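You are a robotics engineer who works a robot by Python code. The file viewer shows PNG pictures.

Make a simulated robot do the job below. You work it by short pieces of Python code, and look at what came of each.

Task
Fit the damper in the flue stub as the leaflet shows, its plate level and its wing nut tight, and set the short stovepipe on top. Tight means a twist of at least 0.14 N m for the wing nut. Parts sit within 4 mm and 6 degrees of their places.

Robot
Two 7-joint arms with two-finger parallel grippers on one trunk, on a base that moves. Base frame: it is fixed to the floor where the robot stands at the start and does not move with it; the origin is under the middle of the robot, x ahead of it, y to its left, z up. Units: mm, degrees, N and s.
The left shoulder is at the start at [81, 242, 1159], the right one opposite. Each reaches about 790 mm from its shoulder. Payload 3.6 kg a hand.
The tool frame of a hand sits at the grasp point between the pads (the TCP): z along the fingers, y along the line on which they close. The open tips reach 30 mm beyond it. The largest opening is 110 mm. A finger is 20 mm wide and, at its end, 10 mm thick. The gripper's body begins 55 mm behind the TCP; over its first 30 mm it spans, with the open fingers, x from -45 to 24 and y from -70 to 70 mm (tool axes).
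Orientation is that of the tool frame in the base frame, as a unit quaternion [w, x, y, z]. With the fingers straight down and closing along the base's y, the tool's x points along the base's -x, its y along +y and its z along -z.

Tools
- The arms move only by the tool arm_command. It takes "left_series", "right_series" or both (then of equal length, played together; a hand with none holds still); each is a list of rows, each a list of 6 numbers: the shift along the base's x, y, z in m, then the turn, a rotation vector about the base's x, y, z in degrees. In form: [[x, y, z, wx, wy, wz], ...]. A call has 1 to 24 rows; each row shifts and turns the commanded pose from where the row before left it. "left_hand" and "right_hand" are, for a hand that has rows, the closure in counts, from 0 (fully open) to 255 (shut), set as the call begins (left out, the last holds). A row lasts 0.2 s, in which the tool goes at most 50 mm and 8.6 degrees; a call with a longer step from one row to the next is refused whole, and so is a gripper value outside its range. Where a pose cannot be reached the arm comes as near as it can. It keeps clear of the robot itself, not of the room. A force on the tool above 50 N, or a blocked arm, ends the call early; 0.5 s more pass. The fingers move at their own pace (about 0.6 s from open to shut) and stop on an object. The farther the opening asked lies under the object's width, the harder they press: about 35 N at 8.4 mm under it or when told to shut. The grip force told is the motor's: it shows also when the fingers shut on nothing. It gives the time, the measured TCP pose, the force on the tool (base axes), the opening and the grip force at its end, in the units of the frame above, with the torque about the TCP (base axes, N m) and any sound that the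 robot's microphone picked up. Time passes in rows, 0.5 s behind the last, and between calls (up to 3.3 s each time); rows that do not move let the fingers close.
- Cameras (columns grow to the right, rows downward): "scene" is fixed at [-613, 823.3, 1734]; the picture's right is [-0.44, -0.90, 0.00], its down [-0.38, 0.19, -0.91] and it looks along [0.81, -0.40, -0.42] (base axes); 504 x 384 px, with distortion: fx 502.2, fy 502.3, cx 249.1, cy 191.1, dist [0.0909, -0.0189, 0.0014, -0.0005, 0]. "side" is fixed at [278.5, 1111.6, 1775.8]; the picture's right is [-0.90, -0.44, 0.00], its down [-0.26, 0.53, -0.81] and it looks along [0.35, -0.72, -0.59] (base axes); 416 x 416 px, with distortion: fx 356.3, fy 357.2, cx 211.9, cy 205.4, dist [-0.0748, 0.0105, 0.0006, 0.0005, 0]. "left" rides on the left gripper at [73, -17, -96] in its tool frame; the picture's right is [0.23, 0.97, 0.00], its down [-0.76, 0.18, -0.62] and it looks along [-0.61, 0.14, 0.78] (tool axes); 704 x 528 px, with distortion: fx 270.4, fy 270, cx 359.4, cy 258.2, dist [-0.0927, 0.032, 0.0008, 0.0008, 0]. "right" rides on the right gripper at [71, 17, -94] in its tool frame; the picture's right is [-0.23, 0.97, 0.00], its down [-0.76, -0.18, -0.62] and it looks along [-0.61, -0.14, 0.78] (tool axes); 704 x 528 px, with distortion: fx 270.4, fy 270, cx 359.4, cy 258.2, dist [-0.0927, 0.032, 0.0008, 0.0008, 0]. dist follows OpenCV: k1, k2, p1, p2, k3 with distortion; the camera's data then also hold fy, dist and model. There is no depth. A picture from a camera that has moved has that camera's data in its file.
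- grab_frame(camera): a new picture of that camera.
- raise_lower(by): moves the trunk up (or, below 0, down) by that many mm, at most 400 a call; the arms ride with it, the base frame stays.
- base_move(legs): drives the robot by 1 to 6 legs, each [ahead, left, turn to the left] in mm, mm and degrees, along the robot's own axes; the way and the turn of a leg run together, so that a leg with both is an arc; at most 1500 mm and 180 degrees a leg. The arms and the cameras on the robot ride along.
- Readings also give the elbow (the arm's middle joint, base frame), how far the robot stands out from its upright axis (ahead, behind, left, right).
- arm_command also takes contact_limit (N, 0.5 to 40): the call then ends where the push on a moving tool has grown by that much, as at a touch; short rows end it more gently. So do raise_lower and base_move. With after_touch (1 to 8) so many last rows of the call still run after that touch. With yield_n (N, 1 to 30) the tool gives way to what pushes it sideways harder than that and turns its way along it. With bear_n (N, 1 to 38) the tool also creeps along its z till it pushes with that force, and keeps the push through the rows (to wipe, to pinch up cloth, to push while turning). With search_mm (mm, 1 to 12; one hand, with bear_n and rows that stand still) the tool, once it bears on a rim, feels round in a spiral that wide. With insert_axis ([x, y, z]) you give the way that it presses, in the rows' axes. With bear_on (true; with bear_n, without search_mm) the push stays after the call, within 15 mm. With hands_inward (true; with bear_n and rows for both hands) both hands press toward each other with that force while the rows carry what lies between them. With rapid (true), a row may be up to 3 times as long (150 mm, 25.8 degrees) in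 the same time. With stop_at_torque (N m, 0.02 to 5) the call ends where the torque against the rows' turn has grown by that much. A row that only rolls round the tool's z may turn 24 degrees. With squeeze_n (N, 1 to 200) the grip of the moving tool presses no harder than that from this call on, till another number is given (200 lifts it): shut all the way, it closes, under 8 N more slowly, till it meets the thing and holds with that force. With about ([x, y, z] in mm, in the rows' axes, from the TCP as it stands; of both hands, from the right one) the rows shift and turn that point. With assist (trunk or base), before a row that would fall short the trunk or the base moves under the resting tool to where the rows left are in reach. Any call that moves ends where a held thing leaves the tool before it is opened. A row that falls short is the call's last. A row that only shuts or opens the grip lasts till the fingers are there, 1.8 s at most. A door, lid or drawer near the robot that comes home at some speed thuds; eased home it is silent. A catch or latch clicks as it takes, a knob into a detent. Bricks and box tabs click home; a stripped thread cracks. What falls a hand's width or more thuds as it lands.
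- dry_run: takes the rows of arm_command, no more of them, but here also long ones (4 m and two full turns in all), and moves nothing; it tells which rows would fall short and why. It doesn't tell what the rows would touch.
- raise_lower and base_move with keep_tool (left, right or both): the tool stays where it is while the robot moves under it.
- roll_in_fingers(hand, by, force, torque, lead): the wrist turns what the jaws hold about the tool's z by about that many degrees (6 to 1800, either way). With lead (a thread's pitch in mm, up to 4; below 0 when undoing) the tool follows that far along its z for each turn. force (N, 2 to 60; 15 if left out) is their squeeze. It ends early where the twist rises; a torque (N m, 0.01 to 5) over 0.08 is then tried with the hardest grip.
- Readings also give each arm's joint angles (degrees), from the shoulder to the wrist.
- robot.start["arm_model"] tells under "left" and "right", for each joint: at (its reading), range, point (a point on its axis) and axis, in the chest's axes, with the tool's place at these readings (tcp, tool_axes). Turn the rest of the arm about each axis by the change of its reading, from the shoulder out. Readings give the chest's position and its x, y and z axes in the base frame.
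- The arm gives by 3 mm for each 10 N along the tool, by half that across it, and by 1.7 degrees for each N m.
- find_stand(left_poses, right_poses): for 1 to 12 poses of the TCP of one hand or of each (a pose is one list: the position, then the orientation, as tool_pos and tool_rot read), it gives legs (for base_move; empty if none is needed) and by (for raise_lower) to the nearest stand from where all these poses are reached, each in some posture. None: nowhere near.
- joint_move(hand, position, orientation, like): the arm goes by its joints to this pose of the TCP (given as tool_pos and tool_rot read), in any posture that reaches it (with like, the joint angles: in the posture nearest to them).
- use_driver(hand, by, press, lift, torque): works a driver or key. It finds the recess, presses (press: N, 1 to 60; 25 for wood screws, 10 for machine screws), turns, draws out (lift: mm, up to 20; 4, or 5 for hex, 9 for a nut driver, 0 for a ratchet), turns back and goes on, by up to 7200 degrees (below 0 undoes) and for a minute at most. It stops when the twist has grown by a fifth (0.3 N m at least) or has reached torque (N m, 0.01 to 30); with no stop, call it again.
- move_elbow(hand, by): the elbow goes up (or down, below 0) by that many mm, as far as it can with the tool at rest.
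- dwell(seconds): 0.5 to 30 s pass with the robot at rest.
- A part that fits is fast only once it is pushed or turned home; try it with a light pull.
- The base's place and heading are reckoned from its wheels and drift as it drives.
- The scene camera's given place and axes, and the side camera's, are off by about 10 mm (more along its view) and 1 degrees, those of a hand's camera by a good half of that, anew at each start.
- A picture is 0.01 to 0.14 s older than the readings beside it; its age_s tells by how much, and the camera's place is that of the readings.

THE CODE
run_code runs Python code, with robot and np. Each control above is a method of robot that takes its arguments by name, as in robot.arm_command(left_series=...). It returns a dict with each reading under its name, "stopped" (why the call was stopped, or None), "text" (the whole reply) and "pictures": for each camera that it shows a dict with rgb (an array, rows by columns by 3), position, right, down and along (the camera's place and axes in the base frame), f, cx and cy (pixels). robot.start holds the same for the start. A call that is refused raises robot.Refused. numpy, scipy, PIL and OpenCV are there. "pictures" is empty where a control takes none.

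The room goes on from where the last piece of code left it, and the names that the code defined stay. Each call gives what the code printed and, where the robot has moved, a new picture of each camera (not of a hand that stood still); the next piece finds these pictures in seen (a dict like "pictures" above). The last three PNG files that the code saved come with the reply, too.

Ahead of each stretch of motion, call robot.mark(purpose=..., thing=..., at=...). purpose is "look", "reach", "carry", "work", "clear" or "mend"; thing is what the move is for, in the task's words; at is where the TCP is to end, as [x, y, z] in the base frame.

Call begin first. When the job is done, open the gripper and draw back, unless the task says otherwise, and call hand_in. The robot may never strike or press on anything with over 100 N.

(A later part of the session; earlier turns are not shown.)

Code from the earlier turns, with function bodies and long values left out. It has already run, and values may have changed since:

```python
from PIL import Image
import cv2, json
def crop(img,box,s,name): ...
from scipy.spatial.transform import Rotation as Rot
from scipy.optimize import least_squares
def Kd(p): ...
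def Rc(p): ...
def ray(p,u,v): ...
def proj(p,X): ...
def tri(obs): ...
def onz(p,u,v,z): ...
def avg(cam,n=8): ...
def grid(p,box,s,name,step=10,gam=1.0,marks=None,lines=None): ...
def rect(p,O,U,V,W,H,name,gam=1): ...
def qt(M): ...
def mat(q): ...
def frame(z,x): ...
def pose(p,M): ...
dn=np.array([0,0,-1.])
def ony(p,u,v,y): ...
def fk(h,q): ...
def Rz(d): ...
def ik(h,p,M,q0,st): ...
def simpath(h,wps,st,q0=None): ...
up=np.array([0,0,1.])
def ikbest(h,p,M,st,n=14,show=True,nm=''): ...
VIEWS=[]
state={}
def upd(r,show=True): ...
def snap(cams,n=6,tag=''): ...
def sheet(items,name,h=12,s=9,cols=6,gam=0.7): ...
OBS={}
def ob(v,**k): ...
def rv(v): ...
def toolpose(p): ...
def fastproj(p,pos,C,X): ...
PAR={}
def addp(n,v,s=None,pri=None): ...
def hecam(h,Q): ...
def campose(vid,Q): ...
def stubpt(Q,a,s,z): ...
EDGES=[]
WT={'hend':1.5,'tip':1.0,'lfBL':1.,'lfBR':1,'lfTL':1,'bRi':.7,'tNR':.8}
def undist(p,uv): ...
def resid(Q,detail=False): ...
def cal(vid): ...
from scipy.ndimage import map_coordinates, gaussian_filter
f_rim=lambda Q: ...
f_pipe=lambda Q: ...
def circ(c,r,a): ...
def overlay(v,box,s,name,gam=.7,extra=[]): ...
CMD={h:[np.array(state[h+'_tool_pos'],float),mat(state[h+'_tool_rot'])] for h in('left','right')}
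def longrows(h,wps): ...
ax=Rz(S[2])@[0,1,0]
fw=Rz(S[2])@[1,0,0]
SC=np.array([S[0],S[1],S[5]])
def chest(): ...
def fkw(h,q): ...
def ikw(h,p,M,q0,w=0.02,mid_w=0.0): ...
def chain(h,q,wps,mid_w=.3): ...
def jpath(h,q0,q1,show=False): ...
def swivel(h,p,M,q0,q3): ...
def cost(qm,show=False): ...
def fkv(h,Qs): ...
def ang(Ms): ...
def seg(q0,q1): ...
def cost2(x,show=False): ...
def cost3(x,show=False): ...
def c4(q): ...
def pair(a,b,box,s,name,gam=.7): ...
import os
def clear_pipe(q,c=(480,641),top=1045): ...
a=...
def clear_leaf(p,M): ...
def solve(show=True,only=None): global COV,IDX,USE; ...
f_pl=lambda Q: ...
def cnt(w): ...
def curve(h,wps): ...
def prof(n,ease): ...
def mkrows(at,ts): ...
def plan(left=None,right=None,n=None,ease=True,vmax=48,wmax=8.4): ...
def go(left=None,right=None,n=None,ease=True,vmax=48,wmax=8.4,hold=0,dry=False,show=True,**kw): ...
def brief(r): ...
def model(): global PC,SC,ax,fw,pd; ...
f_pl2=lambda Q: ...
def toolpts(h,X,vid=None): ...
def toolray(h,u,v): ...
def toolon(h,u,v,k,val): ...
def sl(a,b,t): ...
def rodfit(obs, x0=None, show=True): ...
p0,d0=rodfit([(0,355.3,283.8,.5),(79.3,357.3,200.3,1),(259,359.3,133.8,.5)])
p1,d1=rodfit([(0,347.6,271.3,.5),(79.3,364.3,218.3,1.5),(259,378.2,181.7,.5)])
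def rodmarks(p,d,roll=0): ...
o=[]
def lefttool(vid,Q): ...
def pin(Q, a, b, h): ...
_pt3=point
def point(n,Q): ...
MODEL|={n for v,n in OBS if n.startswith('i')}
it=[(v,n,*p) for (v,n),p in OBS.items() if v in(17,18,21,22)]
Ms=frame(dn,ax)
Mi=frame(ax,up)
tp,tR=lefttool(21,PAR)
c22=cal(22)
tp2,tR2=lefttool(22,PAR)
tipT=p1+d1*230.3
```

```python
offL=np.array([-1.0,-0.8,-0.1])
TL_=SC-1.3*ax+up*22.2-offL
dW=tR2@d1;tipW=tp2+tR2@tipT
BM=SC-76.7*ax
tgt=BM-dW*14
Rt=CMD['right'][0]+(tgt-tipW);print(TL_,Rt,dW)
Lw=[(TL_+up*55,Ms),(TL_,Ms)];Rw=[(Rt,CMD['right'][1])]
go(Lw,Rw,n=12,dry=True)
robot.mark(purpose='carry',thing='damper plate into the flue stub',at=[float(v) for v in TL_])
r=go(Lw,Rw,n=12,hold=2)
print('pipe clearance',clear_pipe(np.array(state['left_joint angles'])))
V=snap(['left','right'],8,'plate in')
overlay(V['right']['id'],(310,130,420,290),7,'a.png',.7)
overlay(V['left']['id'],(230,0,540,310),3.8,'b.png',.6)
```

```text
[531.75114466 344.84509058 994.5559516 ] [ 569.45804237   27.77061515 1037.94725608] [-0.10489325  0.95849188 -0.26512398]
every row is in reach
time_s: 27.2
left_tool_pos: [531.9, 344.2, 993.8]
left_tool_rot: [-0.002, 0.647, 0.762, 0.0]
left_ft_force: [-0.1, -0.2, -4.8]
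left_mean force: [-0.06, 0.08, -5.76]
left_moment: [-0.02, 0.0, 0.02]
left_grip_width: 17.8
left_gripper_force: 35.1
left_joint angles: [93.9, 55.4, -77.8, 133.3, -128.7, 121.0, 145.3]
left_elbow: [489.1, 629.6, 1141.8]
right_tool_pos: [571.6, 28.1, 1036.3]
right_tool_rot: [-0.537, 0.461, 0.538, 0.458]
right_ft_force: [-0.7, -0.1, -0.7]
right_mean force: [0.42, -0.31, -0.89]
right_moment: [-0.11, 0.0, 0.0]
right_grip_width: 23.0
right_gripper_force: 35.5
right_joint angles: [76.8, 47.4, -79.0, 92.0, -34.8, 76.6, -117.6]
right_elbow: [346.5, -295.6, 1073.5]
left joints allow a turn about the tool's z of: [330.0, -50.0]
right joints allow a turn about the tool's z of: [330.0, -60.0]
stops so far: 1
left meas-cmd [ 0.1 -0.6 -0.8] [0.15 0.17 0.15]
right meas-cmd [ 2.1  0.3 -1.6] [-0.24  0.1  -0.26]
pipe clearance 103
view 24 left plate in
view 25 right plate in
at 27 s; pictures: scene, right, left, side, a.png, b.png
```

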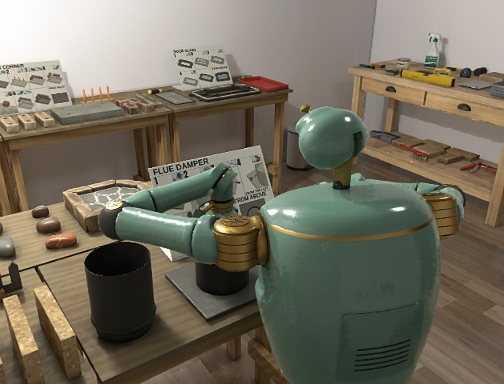

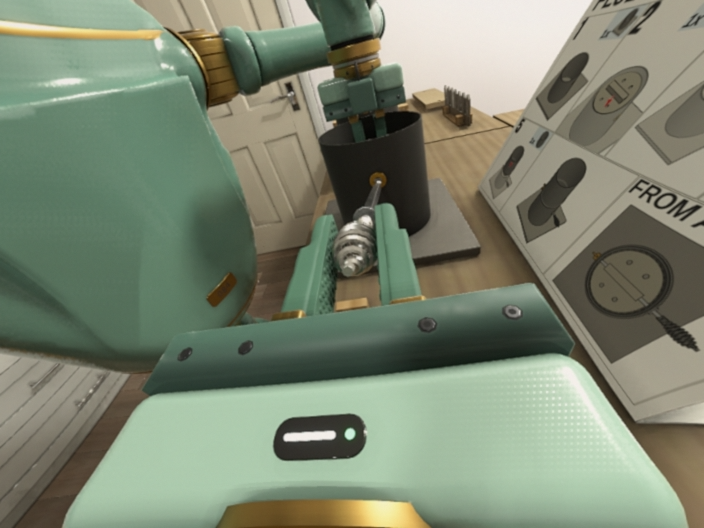

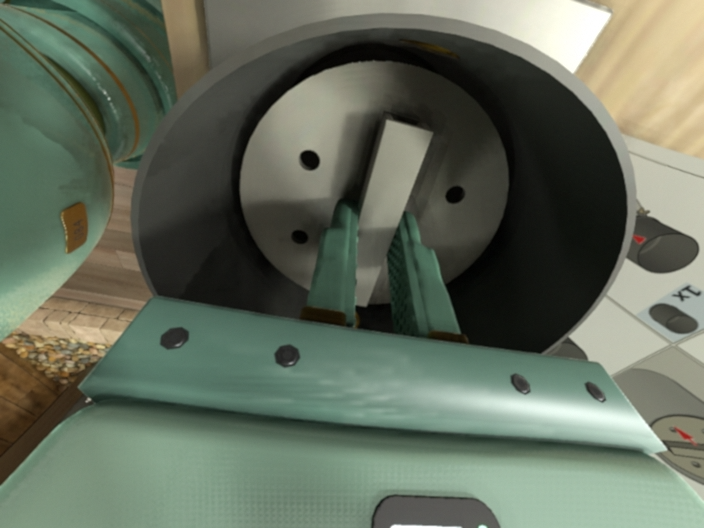

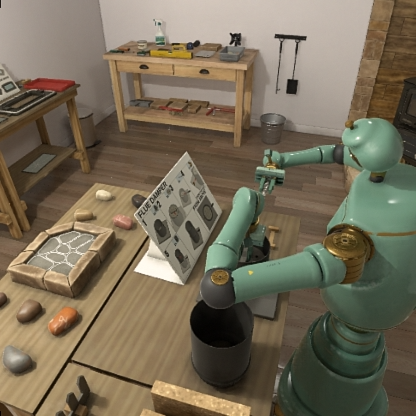

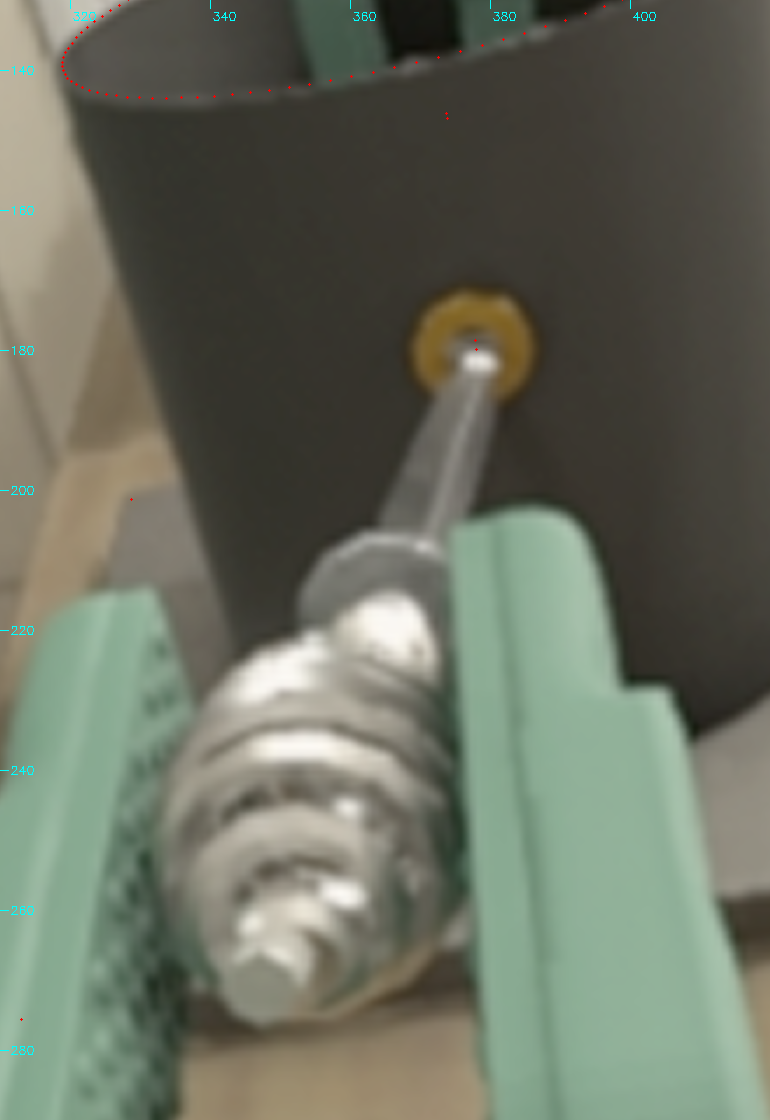

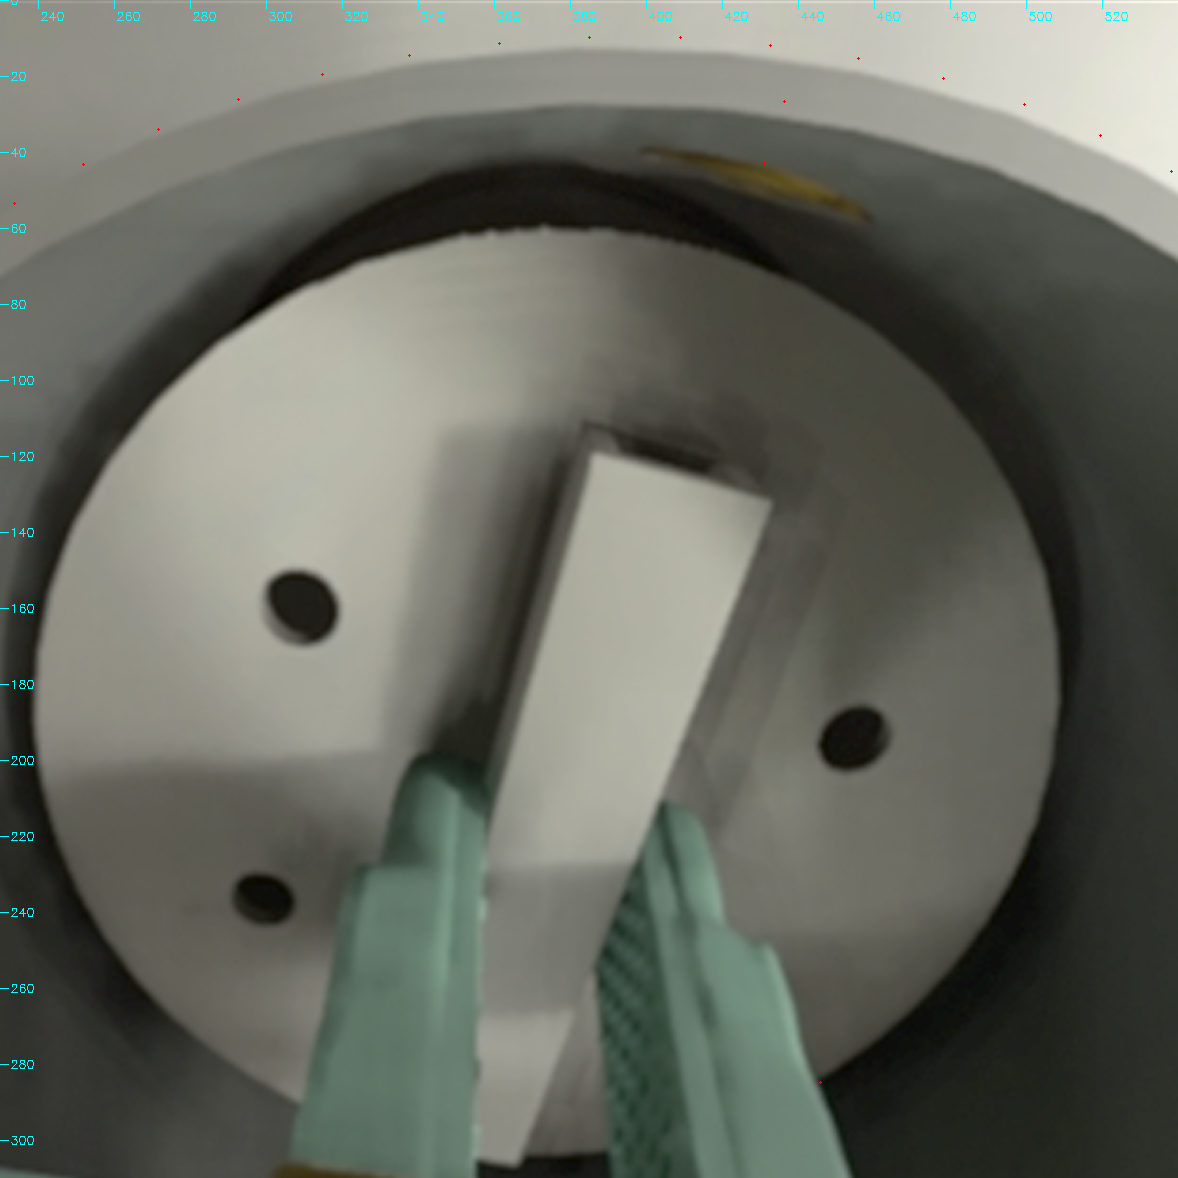

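```python
def edgefind(vid,c,rad,angs,span=4,kind='edge',thr=4,ok=None):
    p=cal(vid);g=gaussian_filter(p['rgb'].astype(float).mean(2),.6);out=[]
    for a in angs:
        rr=np.linspace(rad-span,rad+span,81);X=np.c_[c[0]+rr*np.cos(np.radians(a)),c[1]+rr*np.sin(np.radians(a)),np.full(81,c[2])];uv=proj(p,X)
        if uv[:,0].min()<2 or uv[:,0].max()>701 or uv[:,1].min()<2 or uv[:,1].max()>525: continue
        if ok is not None and not ok(*uv[40]): continue
        s=map_coordinates(g,[uv[:,1],uv[:,0]],order=3);d=np.gradient(s)/np.linalg.norm(np.gradient(uv,axis=0),axis=1)
        d=d*(1 if kind=='rise' else -1) if kind in('rise','fall') else np.abs(d)
        i=np.argmax(d)
        if d[i]>thr and 3<i<77: out.append(uv[i])
    return np.array(out)
def free(u,v): return v<285+ (u-150)*0.14
addp('wall',[1.0],[.5])
c_,r_=f_rim(PAR)
ei=edgefind(24,c_,r_-2,np.arange(0,360,6),3,'rise',ok=free);eo=edgefind(24,c_,r_,np.arange(0,360,6),1.8,'rise',ok=free)
print(len(ei),len(eo))
grid(VIEWS[24],(110,0,660,380),2.4,'a.png',50,.7,marks=np.vstack([ei,eo]))
```

```text
29 18
at 27 s; pictures: a.png
```

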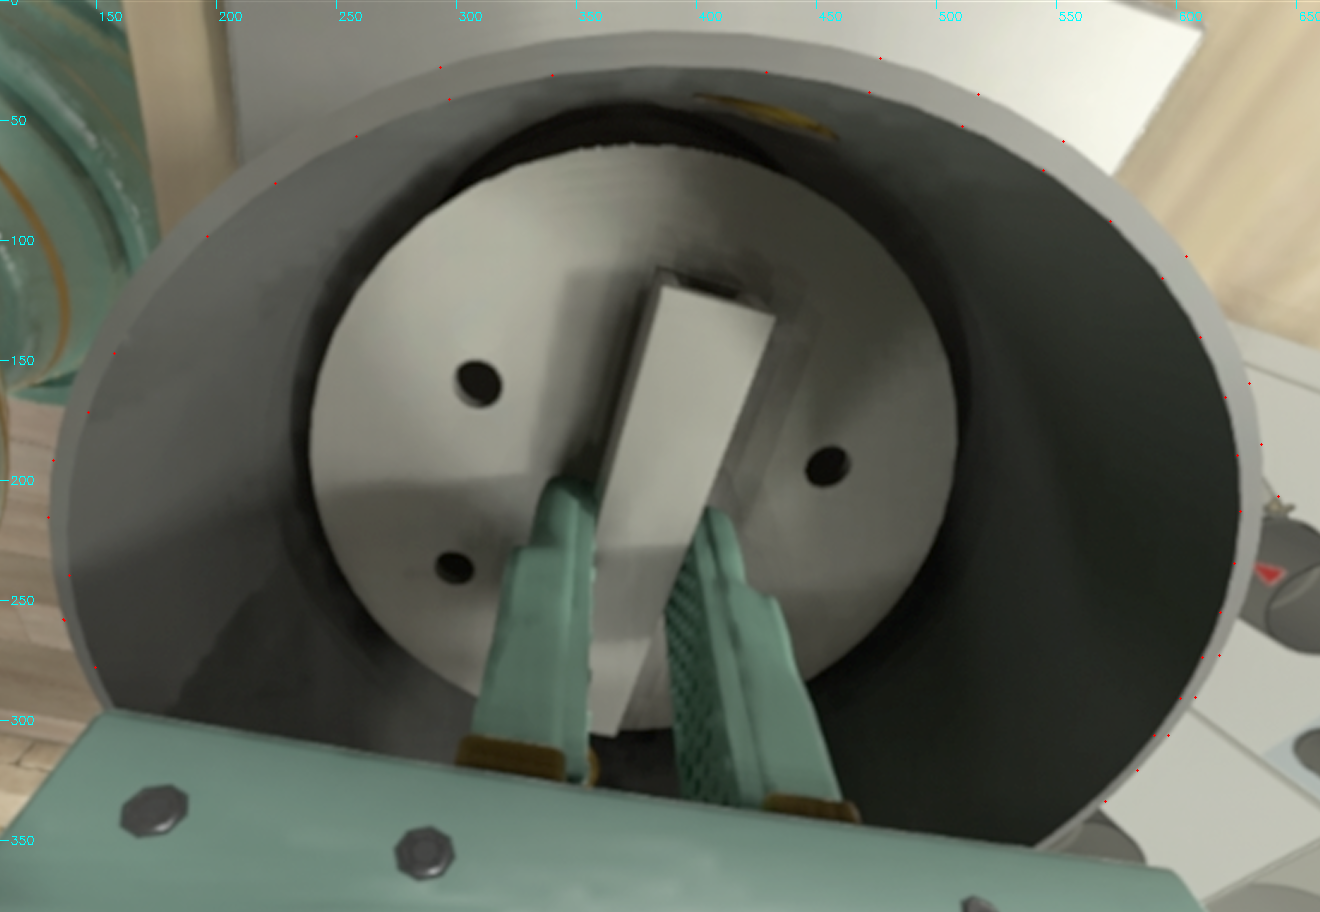

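```python
f_in=lambda Q:(f_rim(Q)[0],Q['stub'][9]-Q['wall'][0]);f_out=lambda Q:(f_rim(Q)[0],Q['stub'][9]+Q['wall'][0])
EDGES.append((24,f_in,undist(VIEWS[24],ei),.35));EDGES.append((24,f_out,undist(VIEWS[24],eo),.35))
ob(24,bFL=(611.7,13),bLi=(429.3,46.3),i24_h3=(309.3,159.9),i24_h2=(454.8,194.2),i24_h4=(299.3,236.3),i24_st3=(385.5,118.7),i24_st2=(433.3,131.3),i24_st1=(366.3,306.7))
ob(25,bRo=(377.7,179.6),bFR=(481,250))
MODEL|={n for v,n in OBS if n.startswith('i')}
for n in MODEL:
    if n[0]=='i' and n[4]=='s': WT[n]=.8
WT['bLi']=.7
solve(False);model()
for n in('stub','wall','pin','v24','v25','he_left','he_right'): print(n,PAR[n].round(2))
print({k:e.round(1).tolist() for k,e in resid(PAR,True).items() if np.abs(e).max()>.9 or k[0] in(24,25)})
def st(X): return np.array([(X-SC)@fw,(X-SC)@ax,X[2]-SC[2]]).round(2)
tp,tR=lefttool(24,PAR)
print('sleeve ends (fw,ax,up)',[st(tp+tR@pin(PAR,a,0,8.3)) for a in(-50,0,50)])
tp2,tR2=lefttool(25,PAR);print('tip',st(tp2+tR2@tipT),'tool',st(tp2),'cmd',st(CMD['right'][0]))
sheet([(v,n,*p) for (v,n),p in OBS.items() if v in(24,25)],'a.png',cols=5)
```

```text
stub [ 530.52  345.05    9.13  863.58  123.53  972.11   74.87   78.67 1026.38
   75.89]
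wall [0.88]
pin [ 1.38 -0.   30.52 -0.05 -0.07  0.06]
v24 [-0.06  1.07  0.22  0.03  0.1   0.12]
v25 [-0.04  0.46  0.03  0.06 -0.02  0.05]
he_left [-5.45 -1.18  3.9   0.78  0.39  0.51]
he_right [  2.98   1.32 -15.7   -0.06   0.52   0.48]
{(0, 'bFL'): [-0.4, -0.9], (1, 'bFL'): [-0.1, -1.0], (2, 'bNR'): [-1.0, -0.5], (2, 'bNL'): [-0.6, 1.1], (3, 'bNR'): [-0.3, 1.1], (6, 'bNR'): [0.1, -1.1], (6, 'lfBR'): [1.3, -0.3], (11, 'bFL'): [-0.0, 0.9], (10, 'nut'): [0.3, 0.9], (10, 'lfBR'): [1.1, 0.6], (11, 'st3'): [0.2, 1.0], (13, 'n_sb2'): [1.0, 0.4], (21, 'i21_sb3'): [-0.5, -1.1], (24, 'bFL'): [-0.2, -0.4], (24, 'bLi'): [0.4, 0.3], (24, 'i24_h3'): [-0.1, -0.2], (24, 'i24_h2'): [0.1, 0.1], (24, 'i24_h4'): [0.2, 0.3], (24, 'i24_st3'): [0.7, 0.1], (24, 'i24_st2'): [-1.0, 0.1], (24, 'i24_st1'): [-0.3, -1.1], (25, 'bRo'): [0.5, 0.6], (25, 'bFR'): [-0.5, -2.9], ('right', 'fa'): [1.6, -1.1], ('right', 'fb'): [1.1, -0.2], ('edge', 1, 6): [0.0, 1.0], ('edge', 2, 3): [-0.2, 0.9], ('edge', 4, 0): [0.3, 1.0], ('edge', 5, 6): [-0.0, 0.9], ('edge', 6, 2): [-0.3, 1.0], ('edge', 7, 1): [0.2, 0.9], ('edge', 8, 0): [-0.0, 1.2], ('edge', 10, 10): [0.3, 0.9], ('edge', 11, 13): [0.3, 0.9]}
sleeve ends (fw,ax,up) [array([  0.73, -49.86,  -1.13]), array([ 0.54,  0.14, -1.03]), array([ 0.35, 50.14, -0.92])]
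tip [ 8.000e-02 -8.919e+01  3.300e+00] tool [ -10.53 -318.89   64.85] cmd [ -11.9  -319.44   65.83]
at 27 s; pictures: a.png
```

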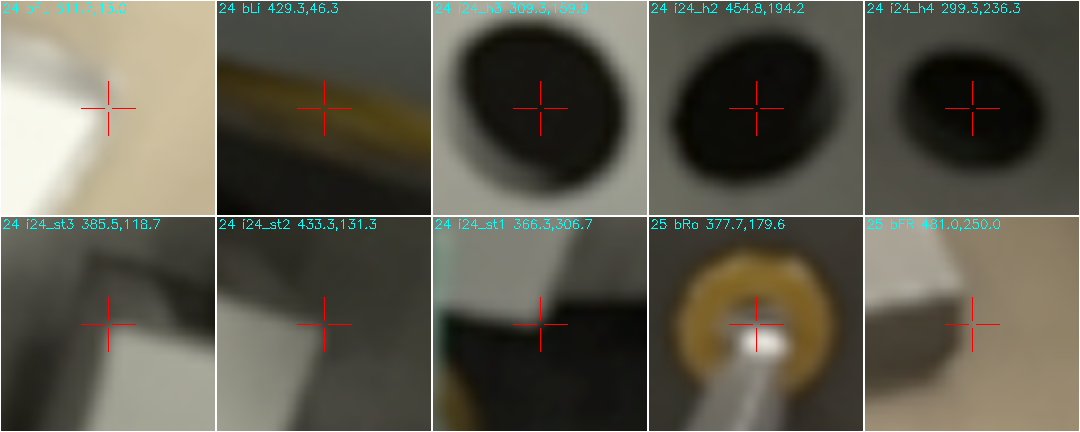

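```python
OBS.pop((25,'bFR'))
dW=tR2@d1
robot.mark(purpose='work',thing='damper rod through the bush and the plate',at=[float(v) for v in SC-ax*139])
Lw=[(CMD['left'][0]-fw*.5+up*.7,CMD['left'][1])];Rw=[(CMD['right'][0]+dW*21,CMD['right'][1])]
r=go(Lw,Rw,n=6,ease=False,hold=1,contact_limit=3)
V=snap(['right'],6,'tip in')
overlay(V['right']['id'],(310,130,420,290),7,'a.png',.7)
```

```text
time_s: 28.8
left_tool_pos: [530.5, 345.3, 996.0]
left_tool_rot: [-0.002, 0.647, 0.762, 0.0]
left_ft_force: [0.0, -0.1, -5.0]
left_moment: [-0.01, 0.01, 0.01]
left_grip_width: 17.8
left_gripper_force: 34.5
left_joint angles: [94.2, 55.5, -77.6, 133.4, -128.4, 121.3, 145.2]
left_elbow: [488.9, 625.3, 1143.7]
right_tool_pos: [566.5, 48.0, 1031.9]
right_tool_rot: [-0.536, 0.461, 0.538, 0.459]
right_ft_force: [-0.8, -0.3, -1.5]
right_moment: [-0.08, -0.01, 0.0]
right_grip_width: 23.0
right_gripper_force: 35.0
right_joint angles: [75.9, 45.9, -78.9, 93.9, -34.5, 72.6, -116.0]
right_elbow: [350.9, -291.3, 1067.1]
left joints allow a turn about the tool's z of: [330.0, -50.0]
right joints allow a turn about the tool's z of: [330.0, -70.0]
stops so far: 1
left meas-cmd [-0.8  0.5  0.7] [0.15 0.17 0.15]
right meas-cmd [-0.7  0.1 -0.5] [-0.23 -0.02 -0.38]
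view 26 right tip in
at 29 s; pictures: scene, right, side, a.png
```

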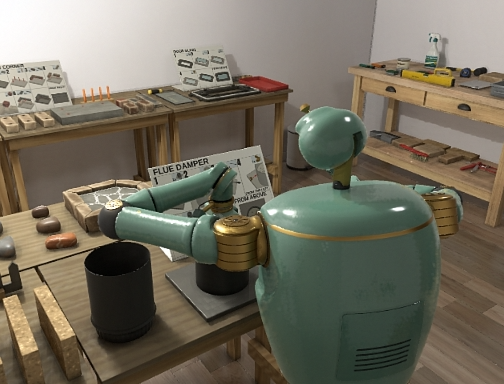

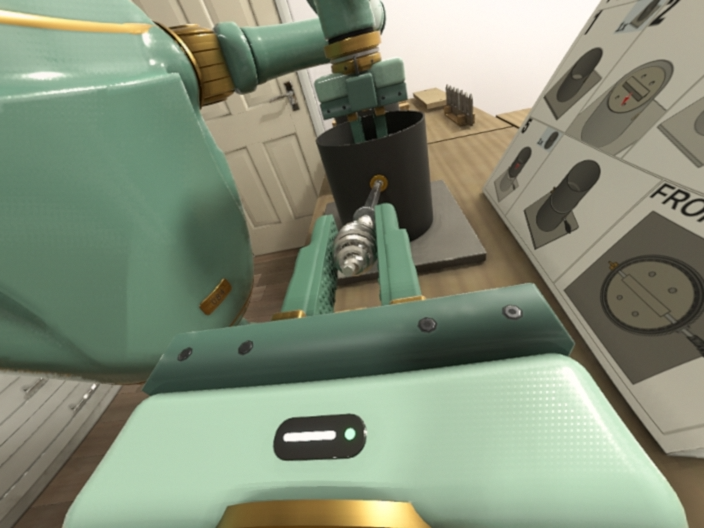

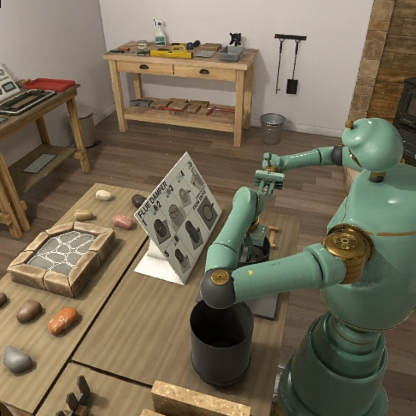

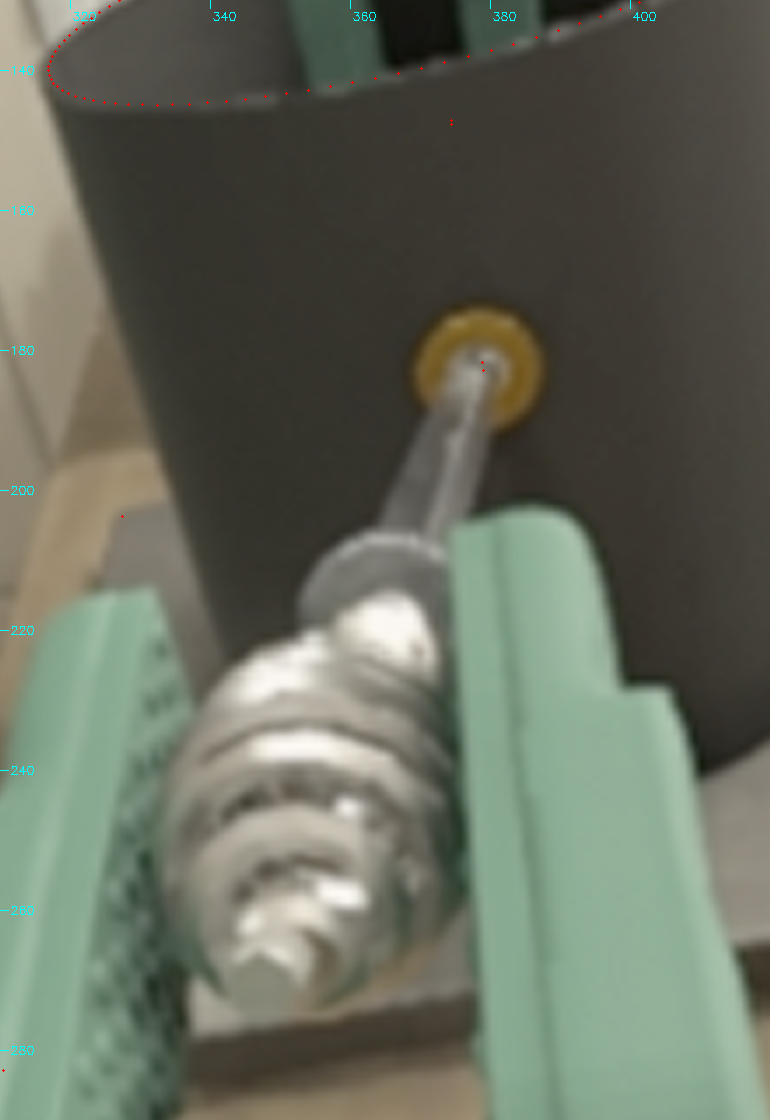

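```python
def S2W(f,s,u): return SC+fw*f+ax*s+up*u
print(st(CMD['right'][0]))
Mi2=Rz(.3)@rv(fw*.2)@Mi
Rw=[(S2W(-6,-304,30),sl(CMD['right'][1],Mi2,.5)),(S2W(0,-305.5,-2.5),Mi2)]
r=go(None,Rw,n=9,hold=2,contact_limit=6)
print(st(np.array(state['right_tool_pos'])))
V=snap(['right','left'],6,'levelled')
grid(V['right'],(315,115,405,295),7,'a.png',10,.7,marks=toolpts('right',[(0,0,z) for z in range(-22,240,20)]))
```

```text
[ -10.94 -299.2    60.28]
time_s: 32.1
left_tool_pos: [530.4, 345.3, 996.0]
left_tool_rot: [-0.002, 0.647, 0.762, 0.0]
left_ft_force: [0.1, 0.2, -4.7]
left_mean force: [-0.19, 0.2, -6.06]
left_moment: [0.02, -0.04, 0.04]
left_grip_width: 17.8
left_gripper_force: 35.0
left_joint angles: [94.4, 55.5, -77.5, 133.5, -128.3, 121.5, 145.2]
left_elbow: [489.6, 628.3, 1144.5]
right_tool_pos: [581.3, 44.9, 967.8]
right_tool_rot: [-0.537, 0.46, 0.539, 0.457]
right_ft_force: [-0.1, -0.6, 0.2]
right_mean force: [-0.06, -0.43, -0.06]
right_moment: [0.1, 0.01, 0.1]
right_grip_width: 23.2
right_gripper_force: 35.0
right_joint angles: [71.9, 41.2, -82.0, 83.2, -36.6, 78.9, -126.3]
right_elbow: [365.0, -267.7, 1044.2]
right joints allow a turn about the tool's z of: [340.0, -50.0]
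stops so far: 1
left meas-cmd [-0.9  0.5  0.7] [0.15 0.17 0.15]
right meas-cmd [ 2.3  1.5 -1.8] [-0.49  0.   -0.35]
[   2.51 -304.4    -4.31]
view 27 right levelled
view 28 left levelled
at 32 s; pictures: scene, right, side, a.png
```

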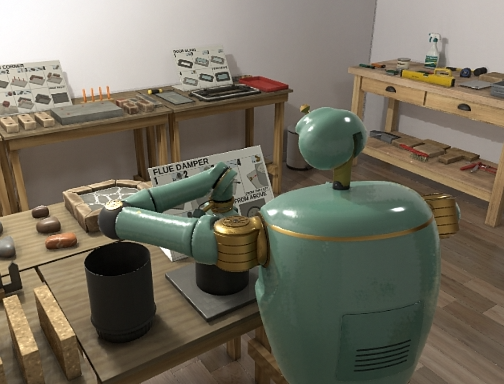

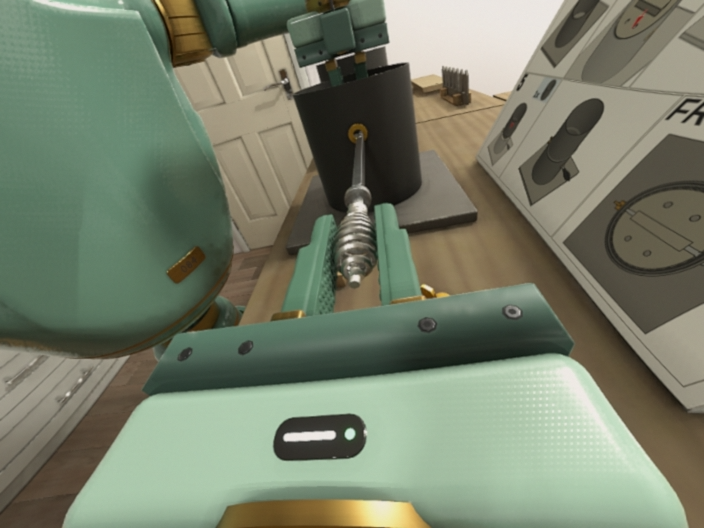

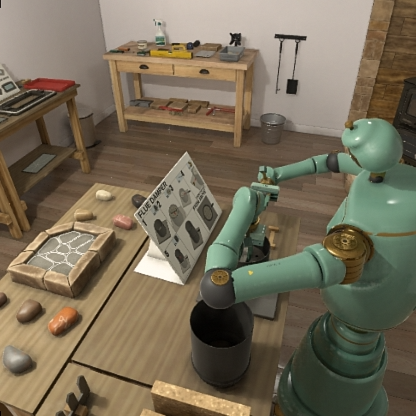

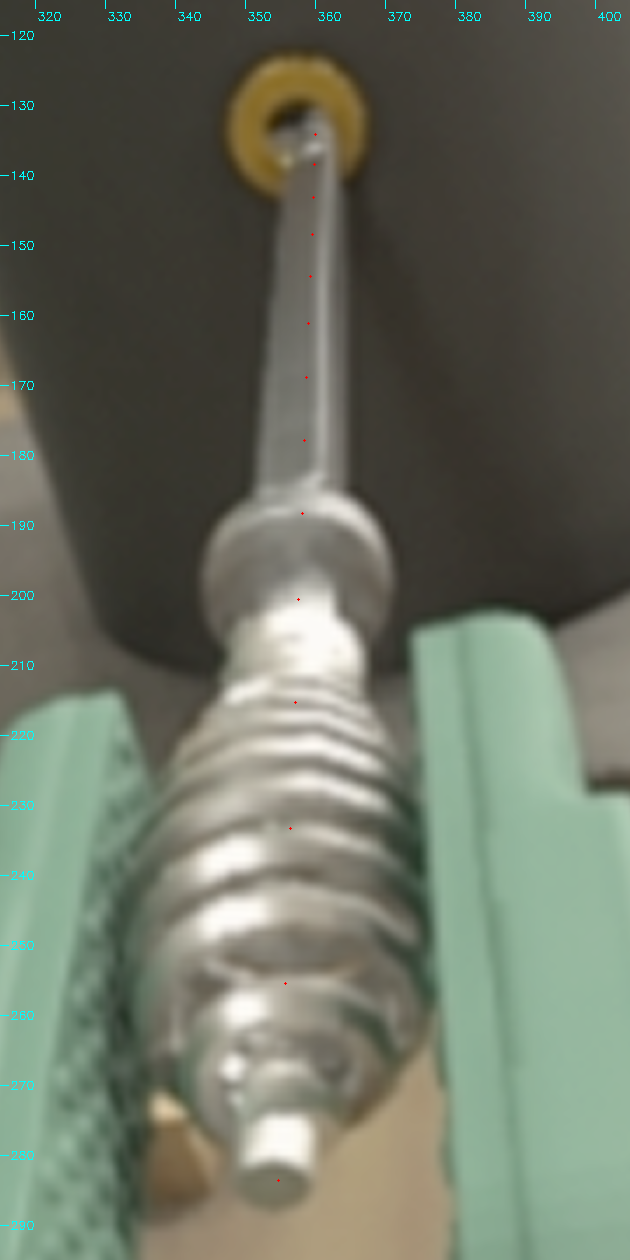

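```python
import matplotlib; matplotlib.use('Agg'); import matplotlib.pyplot as plt
p2,d2=rodfit([(0,354.2,283.6,.5),(79.3,357.4,198.3,.7),(250,360.3,133.0,1)])
def rodprof(vid,p,d,ss):
    t,C=hecam('right',PAR);g=VIEWS[vid]['rgb'].astype(float).mean(2);out=[];xs=np.linspace(-9,9,181)
    for s in ss:
        c=p+d*(s-30);n=np.cross(d,t-c);n/=np.linalg.norm(n);uv=toolpts('right',c+xs[:,None]*n);out.append(map_coordinates(g,[uv[:,1],uv[:,0]],order=3))
    v=(t-p)-d*((t-p)@d)
    return xs,np.mean(out,0),np.degrees(np.arctan2(v[1],v[0]))
fig,a=plt.subplots(2,1,figsize=(11,9))
for vid,(p,d) in((20,(p0,d0)),(25,(p1,d1)),(27,(p2,d2))):
    for k,ss in enumerate((np.arange(112,140,1),np.arange(140,190,2))):
        xs,pr,an=rodprof(vid,p,d,ss);a[k].plot(xs,pr,label=f'{vid} view angle {an:.1f}');a[k].grid(True);a[k].set_xticks(range(-9,10))
a[0].legend();fig.savefig('a.png',dpi=100)
```

```text
Traceback (most recent call last):
  File "code46", line 2, in <module>
    import matplotlib; matplotlib.use('Agg'); import matplotlib.pyplot as plt
    ^^^^^^^^^^^^^^^^^
ModuleNotFoundError: No module named 'matplotlib'
at 32 s; pictures: none, as the robot has not moved
```

```python
p2,d2=rodfit([(0,354.2,283.6,.5),(79.3,357.4,198.3,.7),(250,360.3,133.0,1)])
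def rodprof(vid,p,d,ss):
    t,C=hecam('right',PAR);g=VIEWS[vid]['rgb'].astype(float).mean(2);out=[];xs=np.linspace(-9,9,181)
    for s in ss:
        c=p+d*(s-30);n=np.cross(d,t-c);n/=np.linalg.norm(n);uv=toolpts('right',c+xs[:,None]*n);out.append(map_coordinates(g,[uv[:,1],uv[:,0]],order=3))
    v=(t-p)-d*((t-p)@d)
    return xs,np.mean(out,0),np.degrees(np.arctan2(v[1],v[0]))
def plotprofs(items,name):
    im=np.full((900,1100,3),255,np.uint8)
    for k,ss in enumerate((np.arange(112,140,1),np.arange(140,190,2))):
        for x in range(-9,10): cv2.line(im,(550+60*x,450*k),(550+60*x,450*k+440),(210,210,210),1);cv2.putText(im,str(x),(550+60*x,450*k+440),0,.45,(0,0,0),1)
        for j,(vid,(p,d)) in enumerate(items):
            xs,pr,an=rodprof(vid,p,d,ss);col=[(255,0,0),(0,150,0),(0,0,255),(200,120,0)][j]
            cv2.polylines(im,[np.c_[550+60*xs,450*k+430-2*pr].astype(np.int32)],False,col,2);cv2.putText(im,f'{vid} view {an:.1f}',(10,20+20*j),0,.6,col,2)
    Image.fromarray(im).save(name)
plotprofs([(20,(p0,d0)),(25,(p1,d1)),(27,(p2,d2))],'a.png')
```

```text
pose [ 1.04  0.07  7.51 -0.84  0.3 ] res [-0.1 -0.3  0.1  0.9 -0.1 -0.6  0.2  0.5 -0.2] tip [  4.4   1.3 237.8]
at 32 s; pictures: a.png
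```

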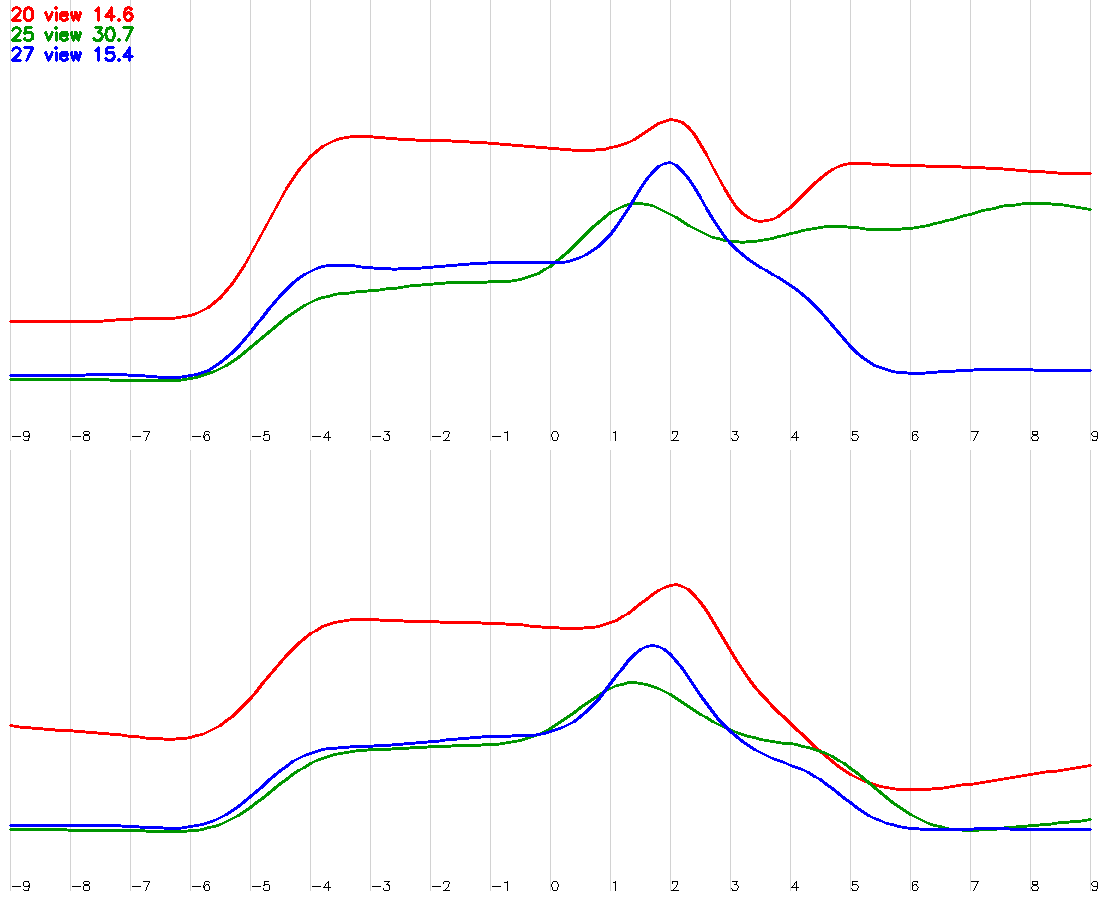

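```python
Mi3=rv(ax*2.5)@Mi2
Rw=[(S2W(-.8,-299,0),Mi3),(S2W(-.8,-173,0),Mi3)]
at,_=curve('right',Rw)
r=go(None,Rw,n=16,ease=False,hold=2,contact_limit=6)
print(st(np.array(state['right_tool_pos'])))
V=snap(['right','left'],6,'through sleeve')
grid(V['right'],(315,115,405,295),6,'a.png',10,.7,marks=toolpts('right',[(0,0,z) for z in range(-22,240,20)]))
grid(V['left'],(350,20,500,150),8,'b.png',10,.6)
```

```text
time_s: 38.0
left_tool_pos: [530.6, 345.3, 995.7]
left_tool_rot: [0.001, 0.648, 0.762, 0.001]
left_ft_force: [0.7, 0.6, -5.9]
left_mean force: [0.45, 0.28, -6.31]
left_moment: [0.0, -0.04, -0.01]
left_grip_width: 17.8
left_gripper_force: 35.1
left_joint angles: [94.3, 55.7, -77.4, 133.8, -128.5, 121.2, 145.3]
left_elbow: [489.5, 628.2, 1143.5]
right_tool_pos: [558.0, 174.7, 972.9]
right_tool_rot: [0.55, -0.469, -0.53, -0.443]
right_ft_force: [-0.5, 0.3, -0.4]
right_mean force: [-0.39, 0.01, -0.3]
right_moment: [-0.01, -0.01, 0.11]
right_grip_width: 23.2
right_gripper_force: 34.9
right_joint angles: [70.8, 29.6, -83.3, 91.8, -33.9, 55.4, -111.5]
right_elbow: [397.0, -223.9, 1020.8]
right joints allow a turn about the tool's z of: [340.0, -70.0]
stops so far: 1
left meas-cmd [-0.7  0.5  0.4] [ 0.01 -0.16  0.07]
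right meas-cmd [0.8 0.6 0.8] [-0.36  0.1   0.18]
[ 1.0000e-01 -1.7255e+02  7.9000e-01]
view 29 right through sleeve
view 30 left through sleeve
at 38 s; pictures: scene, right, side, a.png, b.png
```

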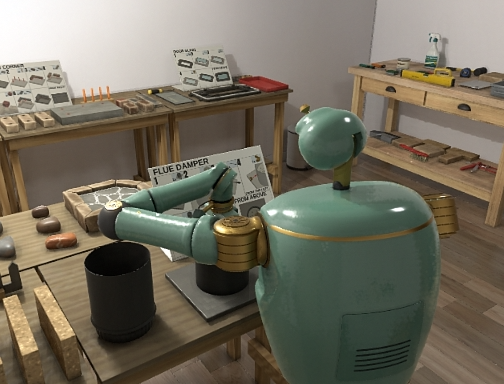

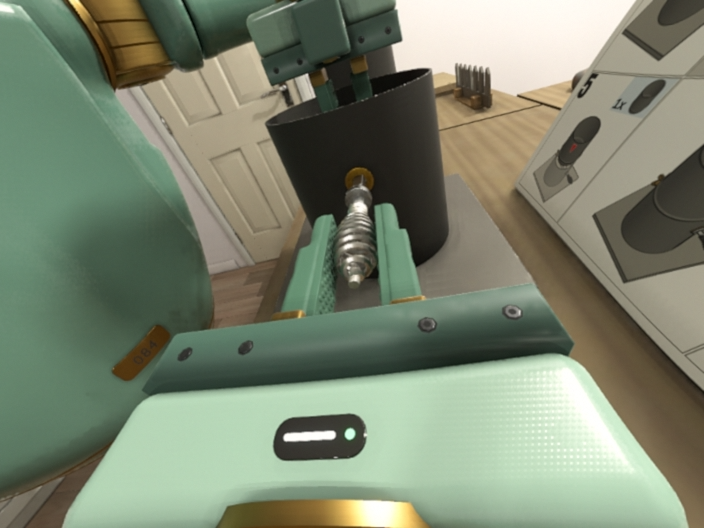

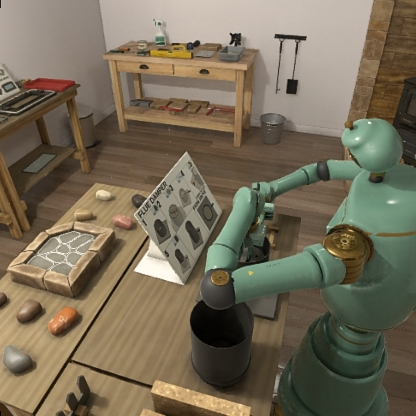

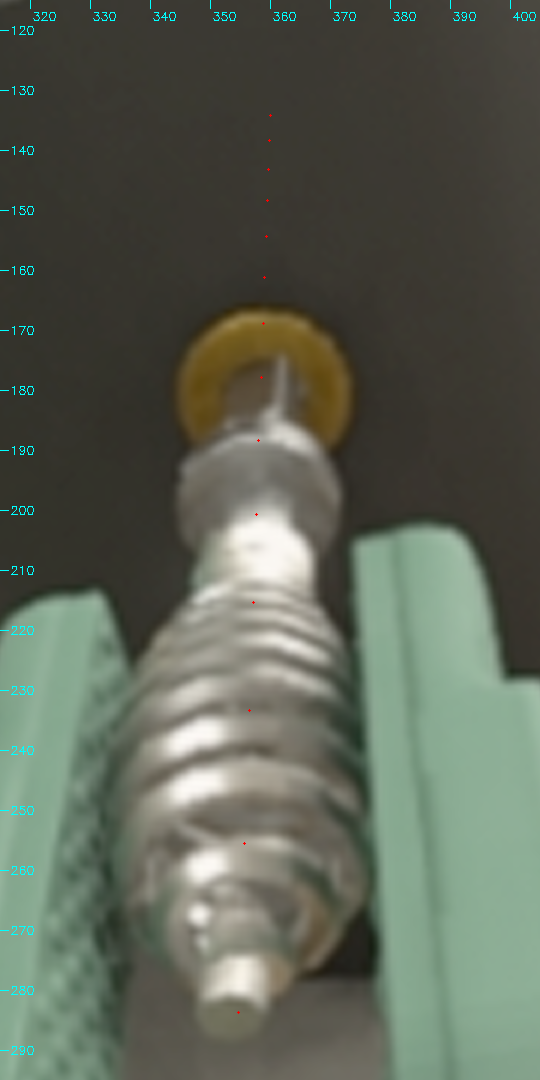

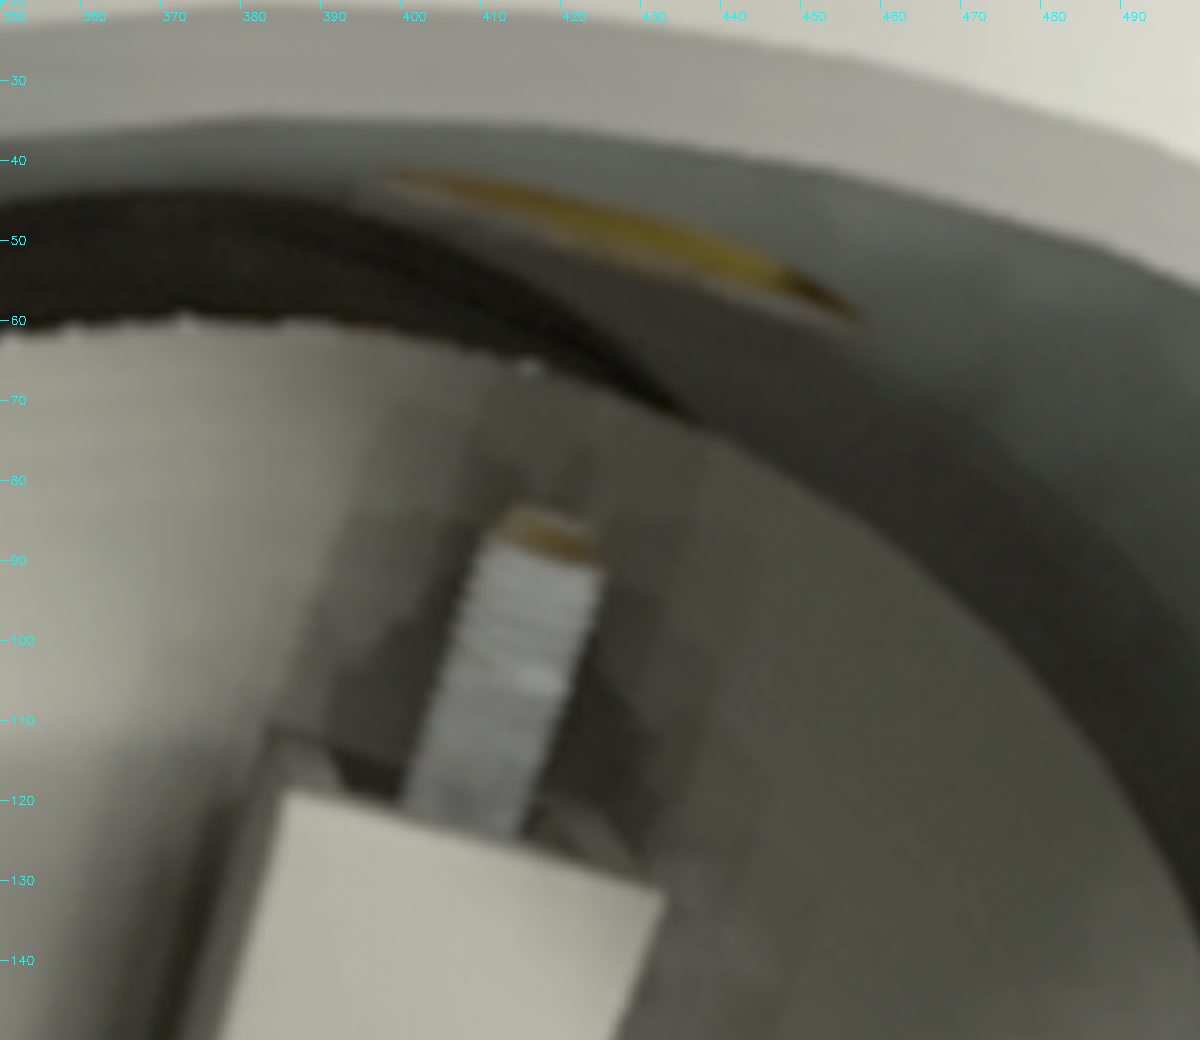

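```python
print('tip in left tool',toolon('left',419.8,83.5,2,22.2),'thread end',toolon('left',414,104.5,2,22.2),'bush',toolon('left',427,52,2,22.2))
r=go(None,[(S2W(-.8,-135,0),Mi3)],n=12,ease=False,contact_limit=6)
print(st(np.array(state['right_tool_pos'])))
V=snap(['right','left','side','scene'],6,'rod home')
grid(V['right'],(315,150,405,295),6,'a.png',10,.7)
grid(V['left'],(350,0,500,150),7,'b.png',10,.6)
pair(V['side'],V['scene'],(170,225,270,305),7,'c.png')
```

```text
tip in left tool [64.7  0.6 22.2] thread end [57.5  0.9 22.2] bush [74.5 -0.4 22.2]
time_s: 41.0
left_tool_pos: [530.5, 345.3, 995.5]
left_tool_rot: [0.001, 0.648, 0.762, 0.001]
left_ft_force: [0.0, -0.2, -6.2]
left_moment: [-0.02, -0.02, -0.03]
left_grip_width: 17.8
left_gripper_force: 35.0
left_joint angles: [94.2, 55.6, -77.4, 133.7, -128.6, 121.1, 145.4]
left_elbow: [489.5, 628.2, 1143.5]
right_tool_pos: [552.4, 204.2, 971.1]
right_tool_rot: [0.549, -0.469, -0.528, -0.446]
right_ft_force: [0.8, -2.7, 0.7]
right_moment: [-0.04, -0.01, 0.04]
right_grip_width: 23.2
right_gripper_force: 35.3
right_joint angles: [70.9, 26.2, -84.9, 92.4, -31.9, 49.8, -110.7]
right_elbow: [406.0, -206.8, 1019.0]
right joints allow a turn about the tool's z of: [340.0, -80.0]
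stops so far: 1
stopped in row 12 (right hand): the force on the tool changed by as much as was asked; the commanded pose now lies on the row's line, as far along as the tool got
left meas-cmd [-0.8  0.5  0.2] [ 0.01 -0.16  0.07]
right meas-cmd [0. 0. 0.] [0. 0. 0.]
[  -0.75 -142.53   -1.01]
view 31 right rod home
view 32 left rod home
view 33 side rod home
view 34 scene rod home
at 41 s; pictures: scene, right, side, b.png, _t.png, c.png
```

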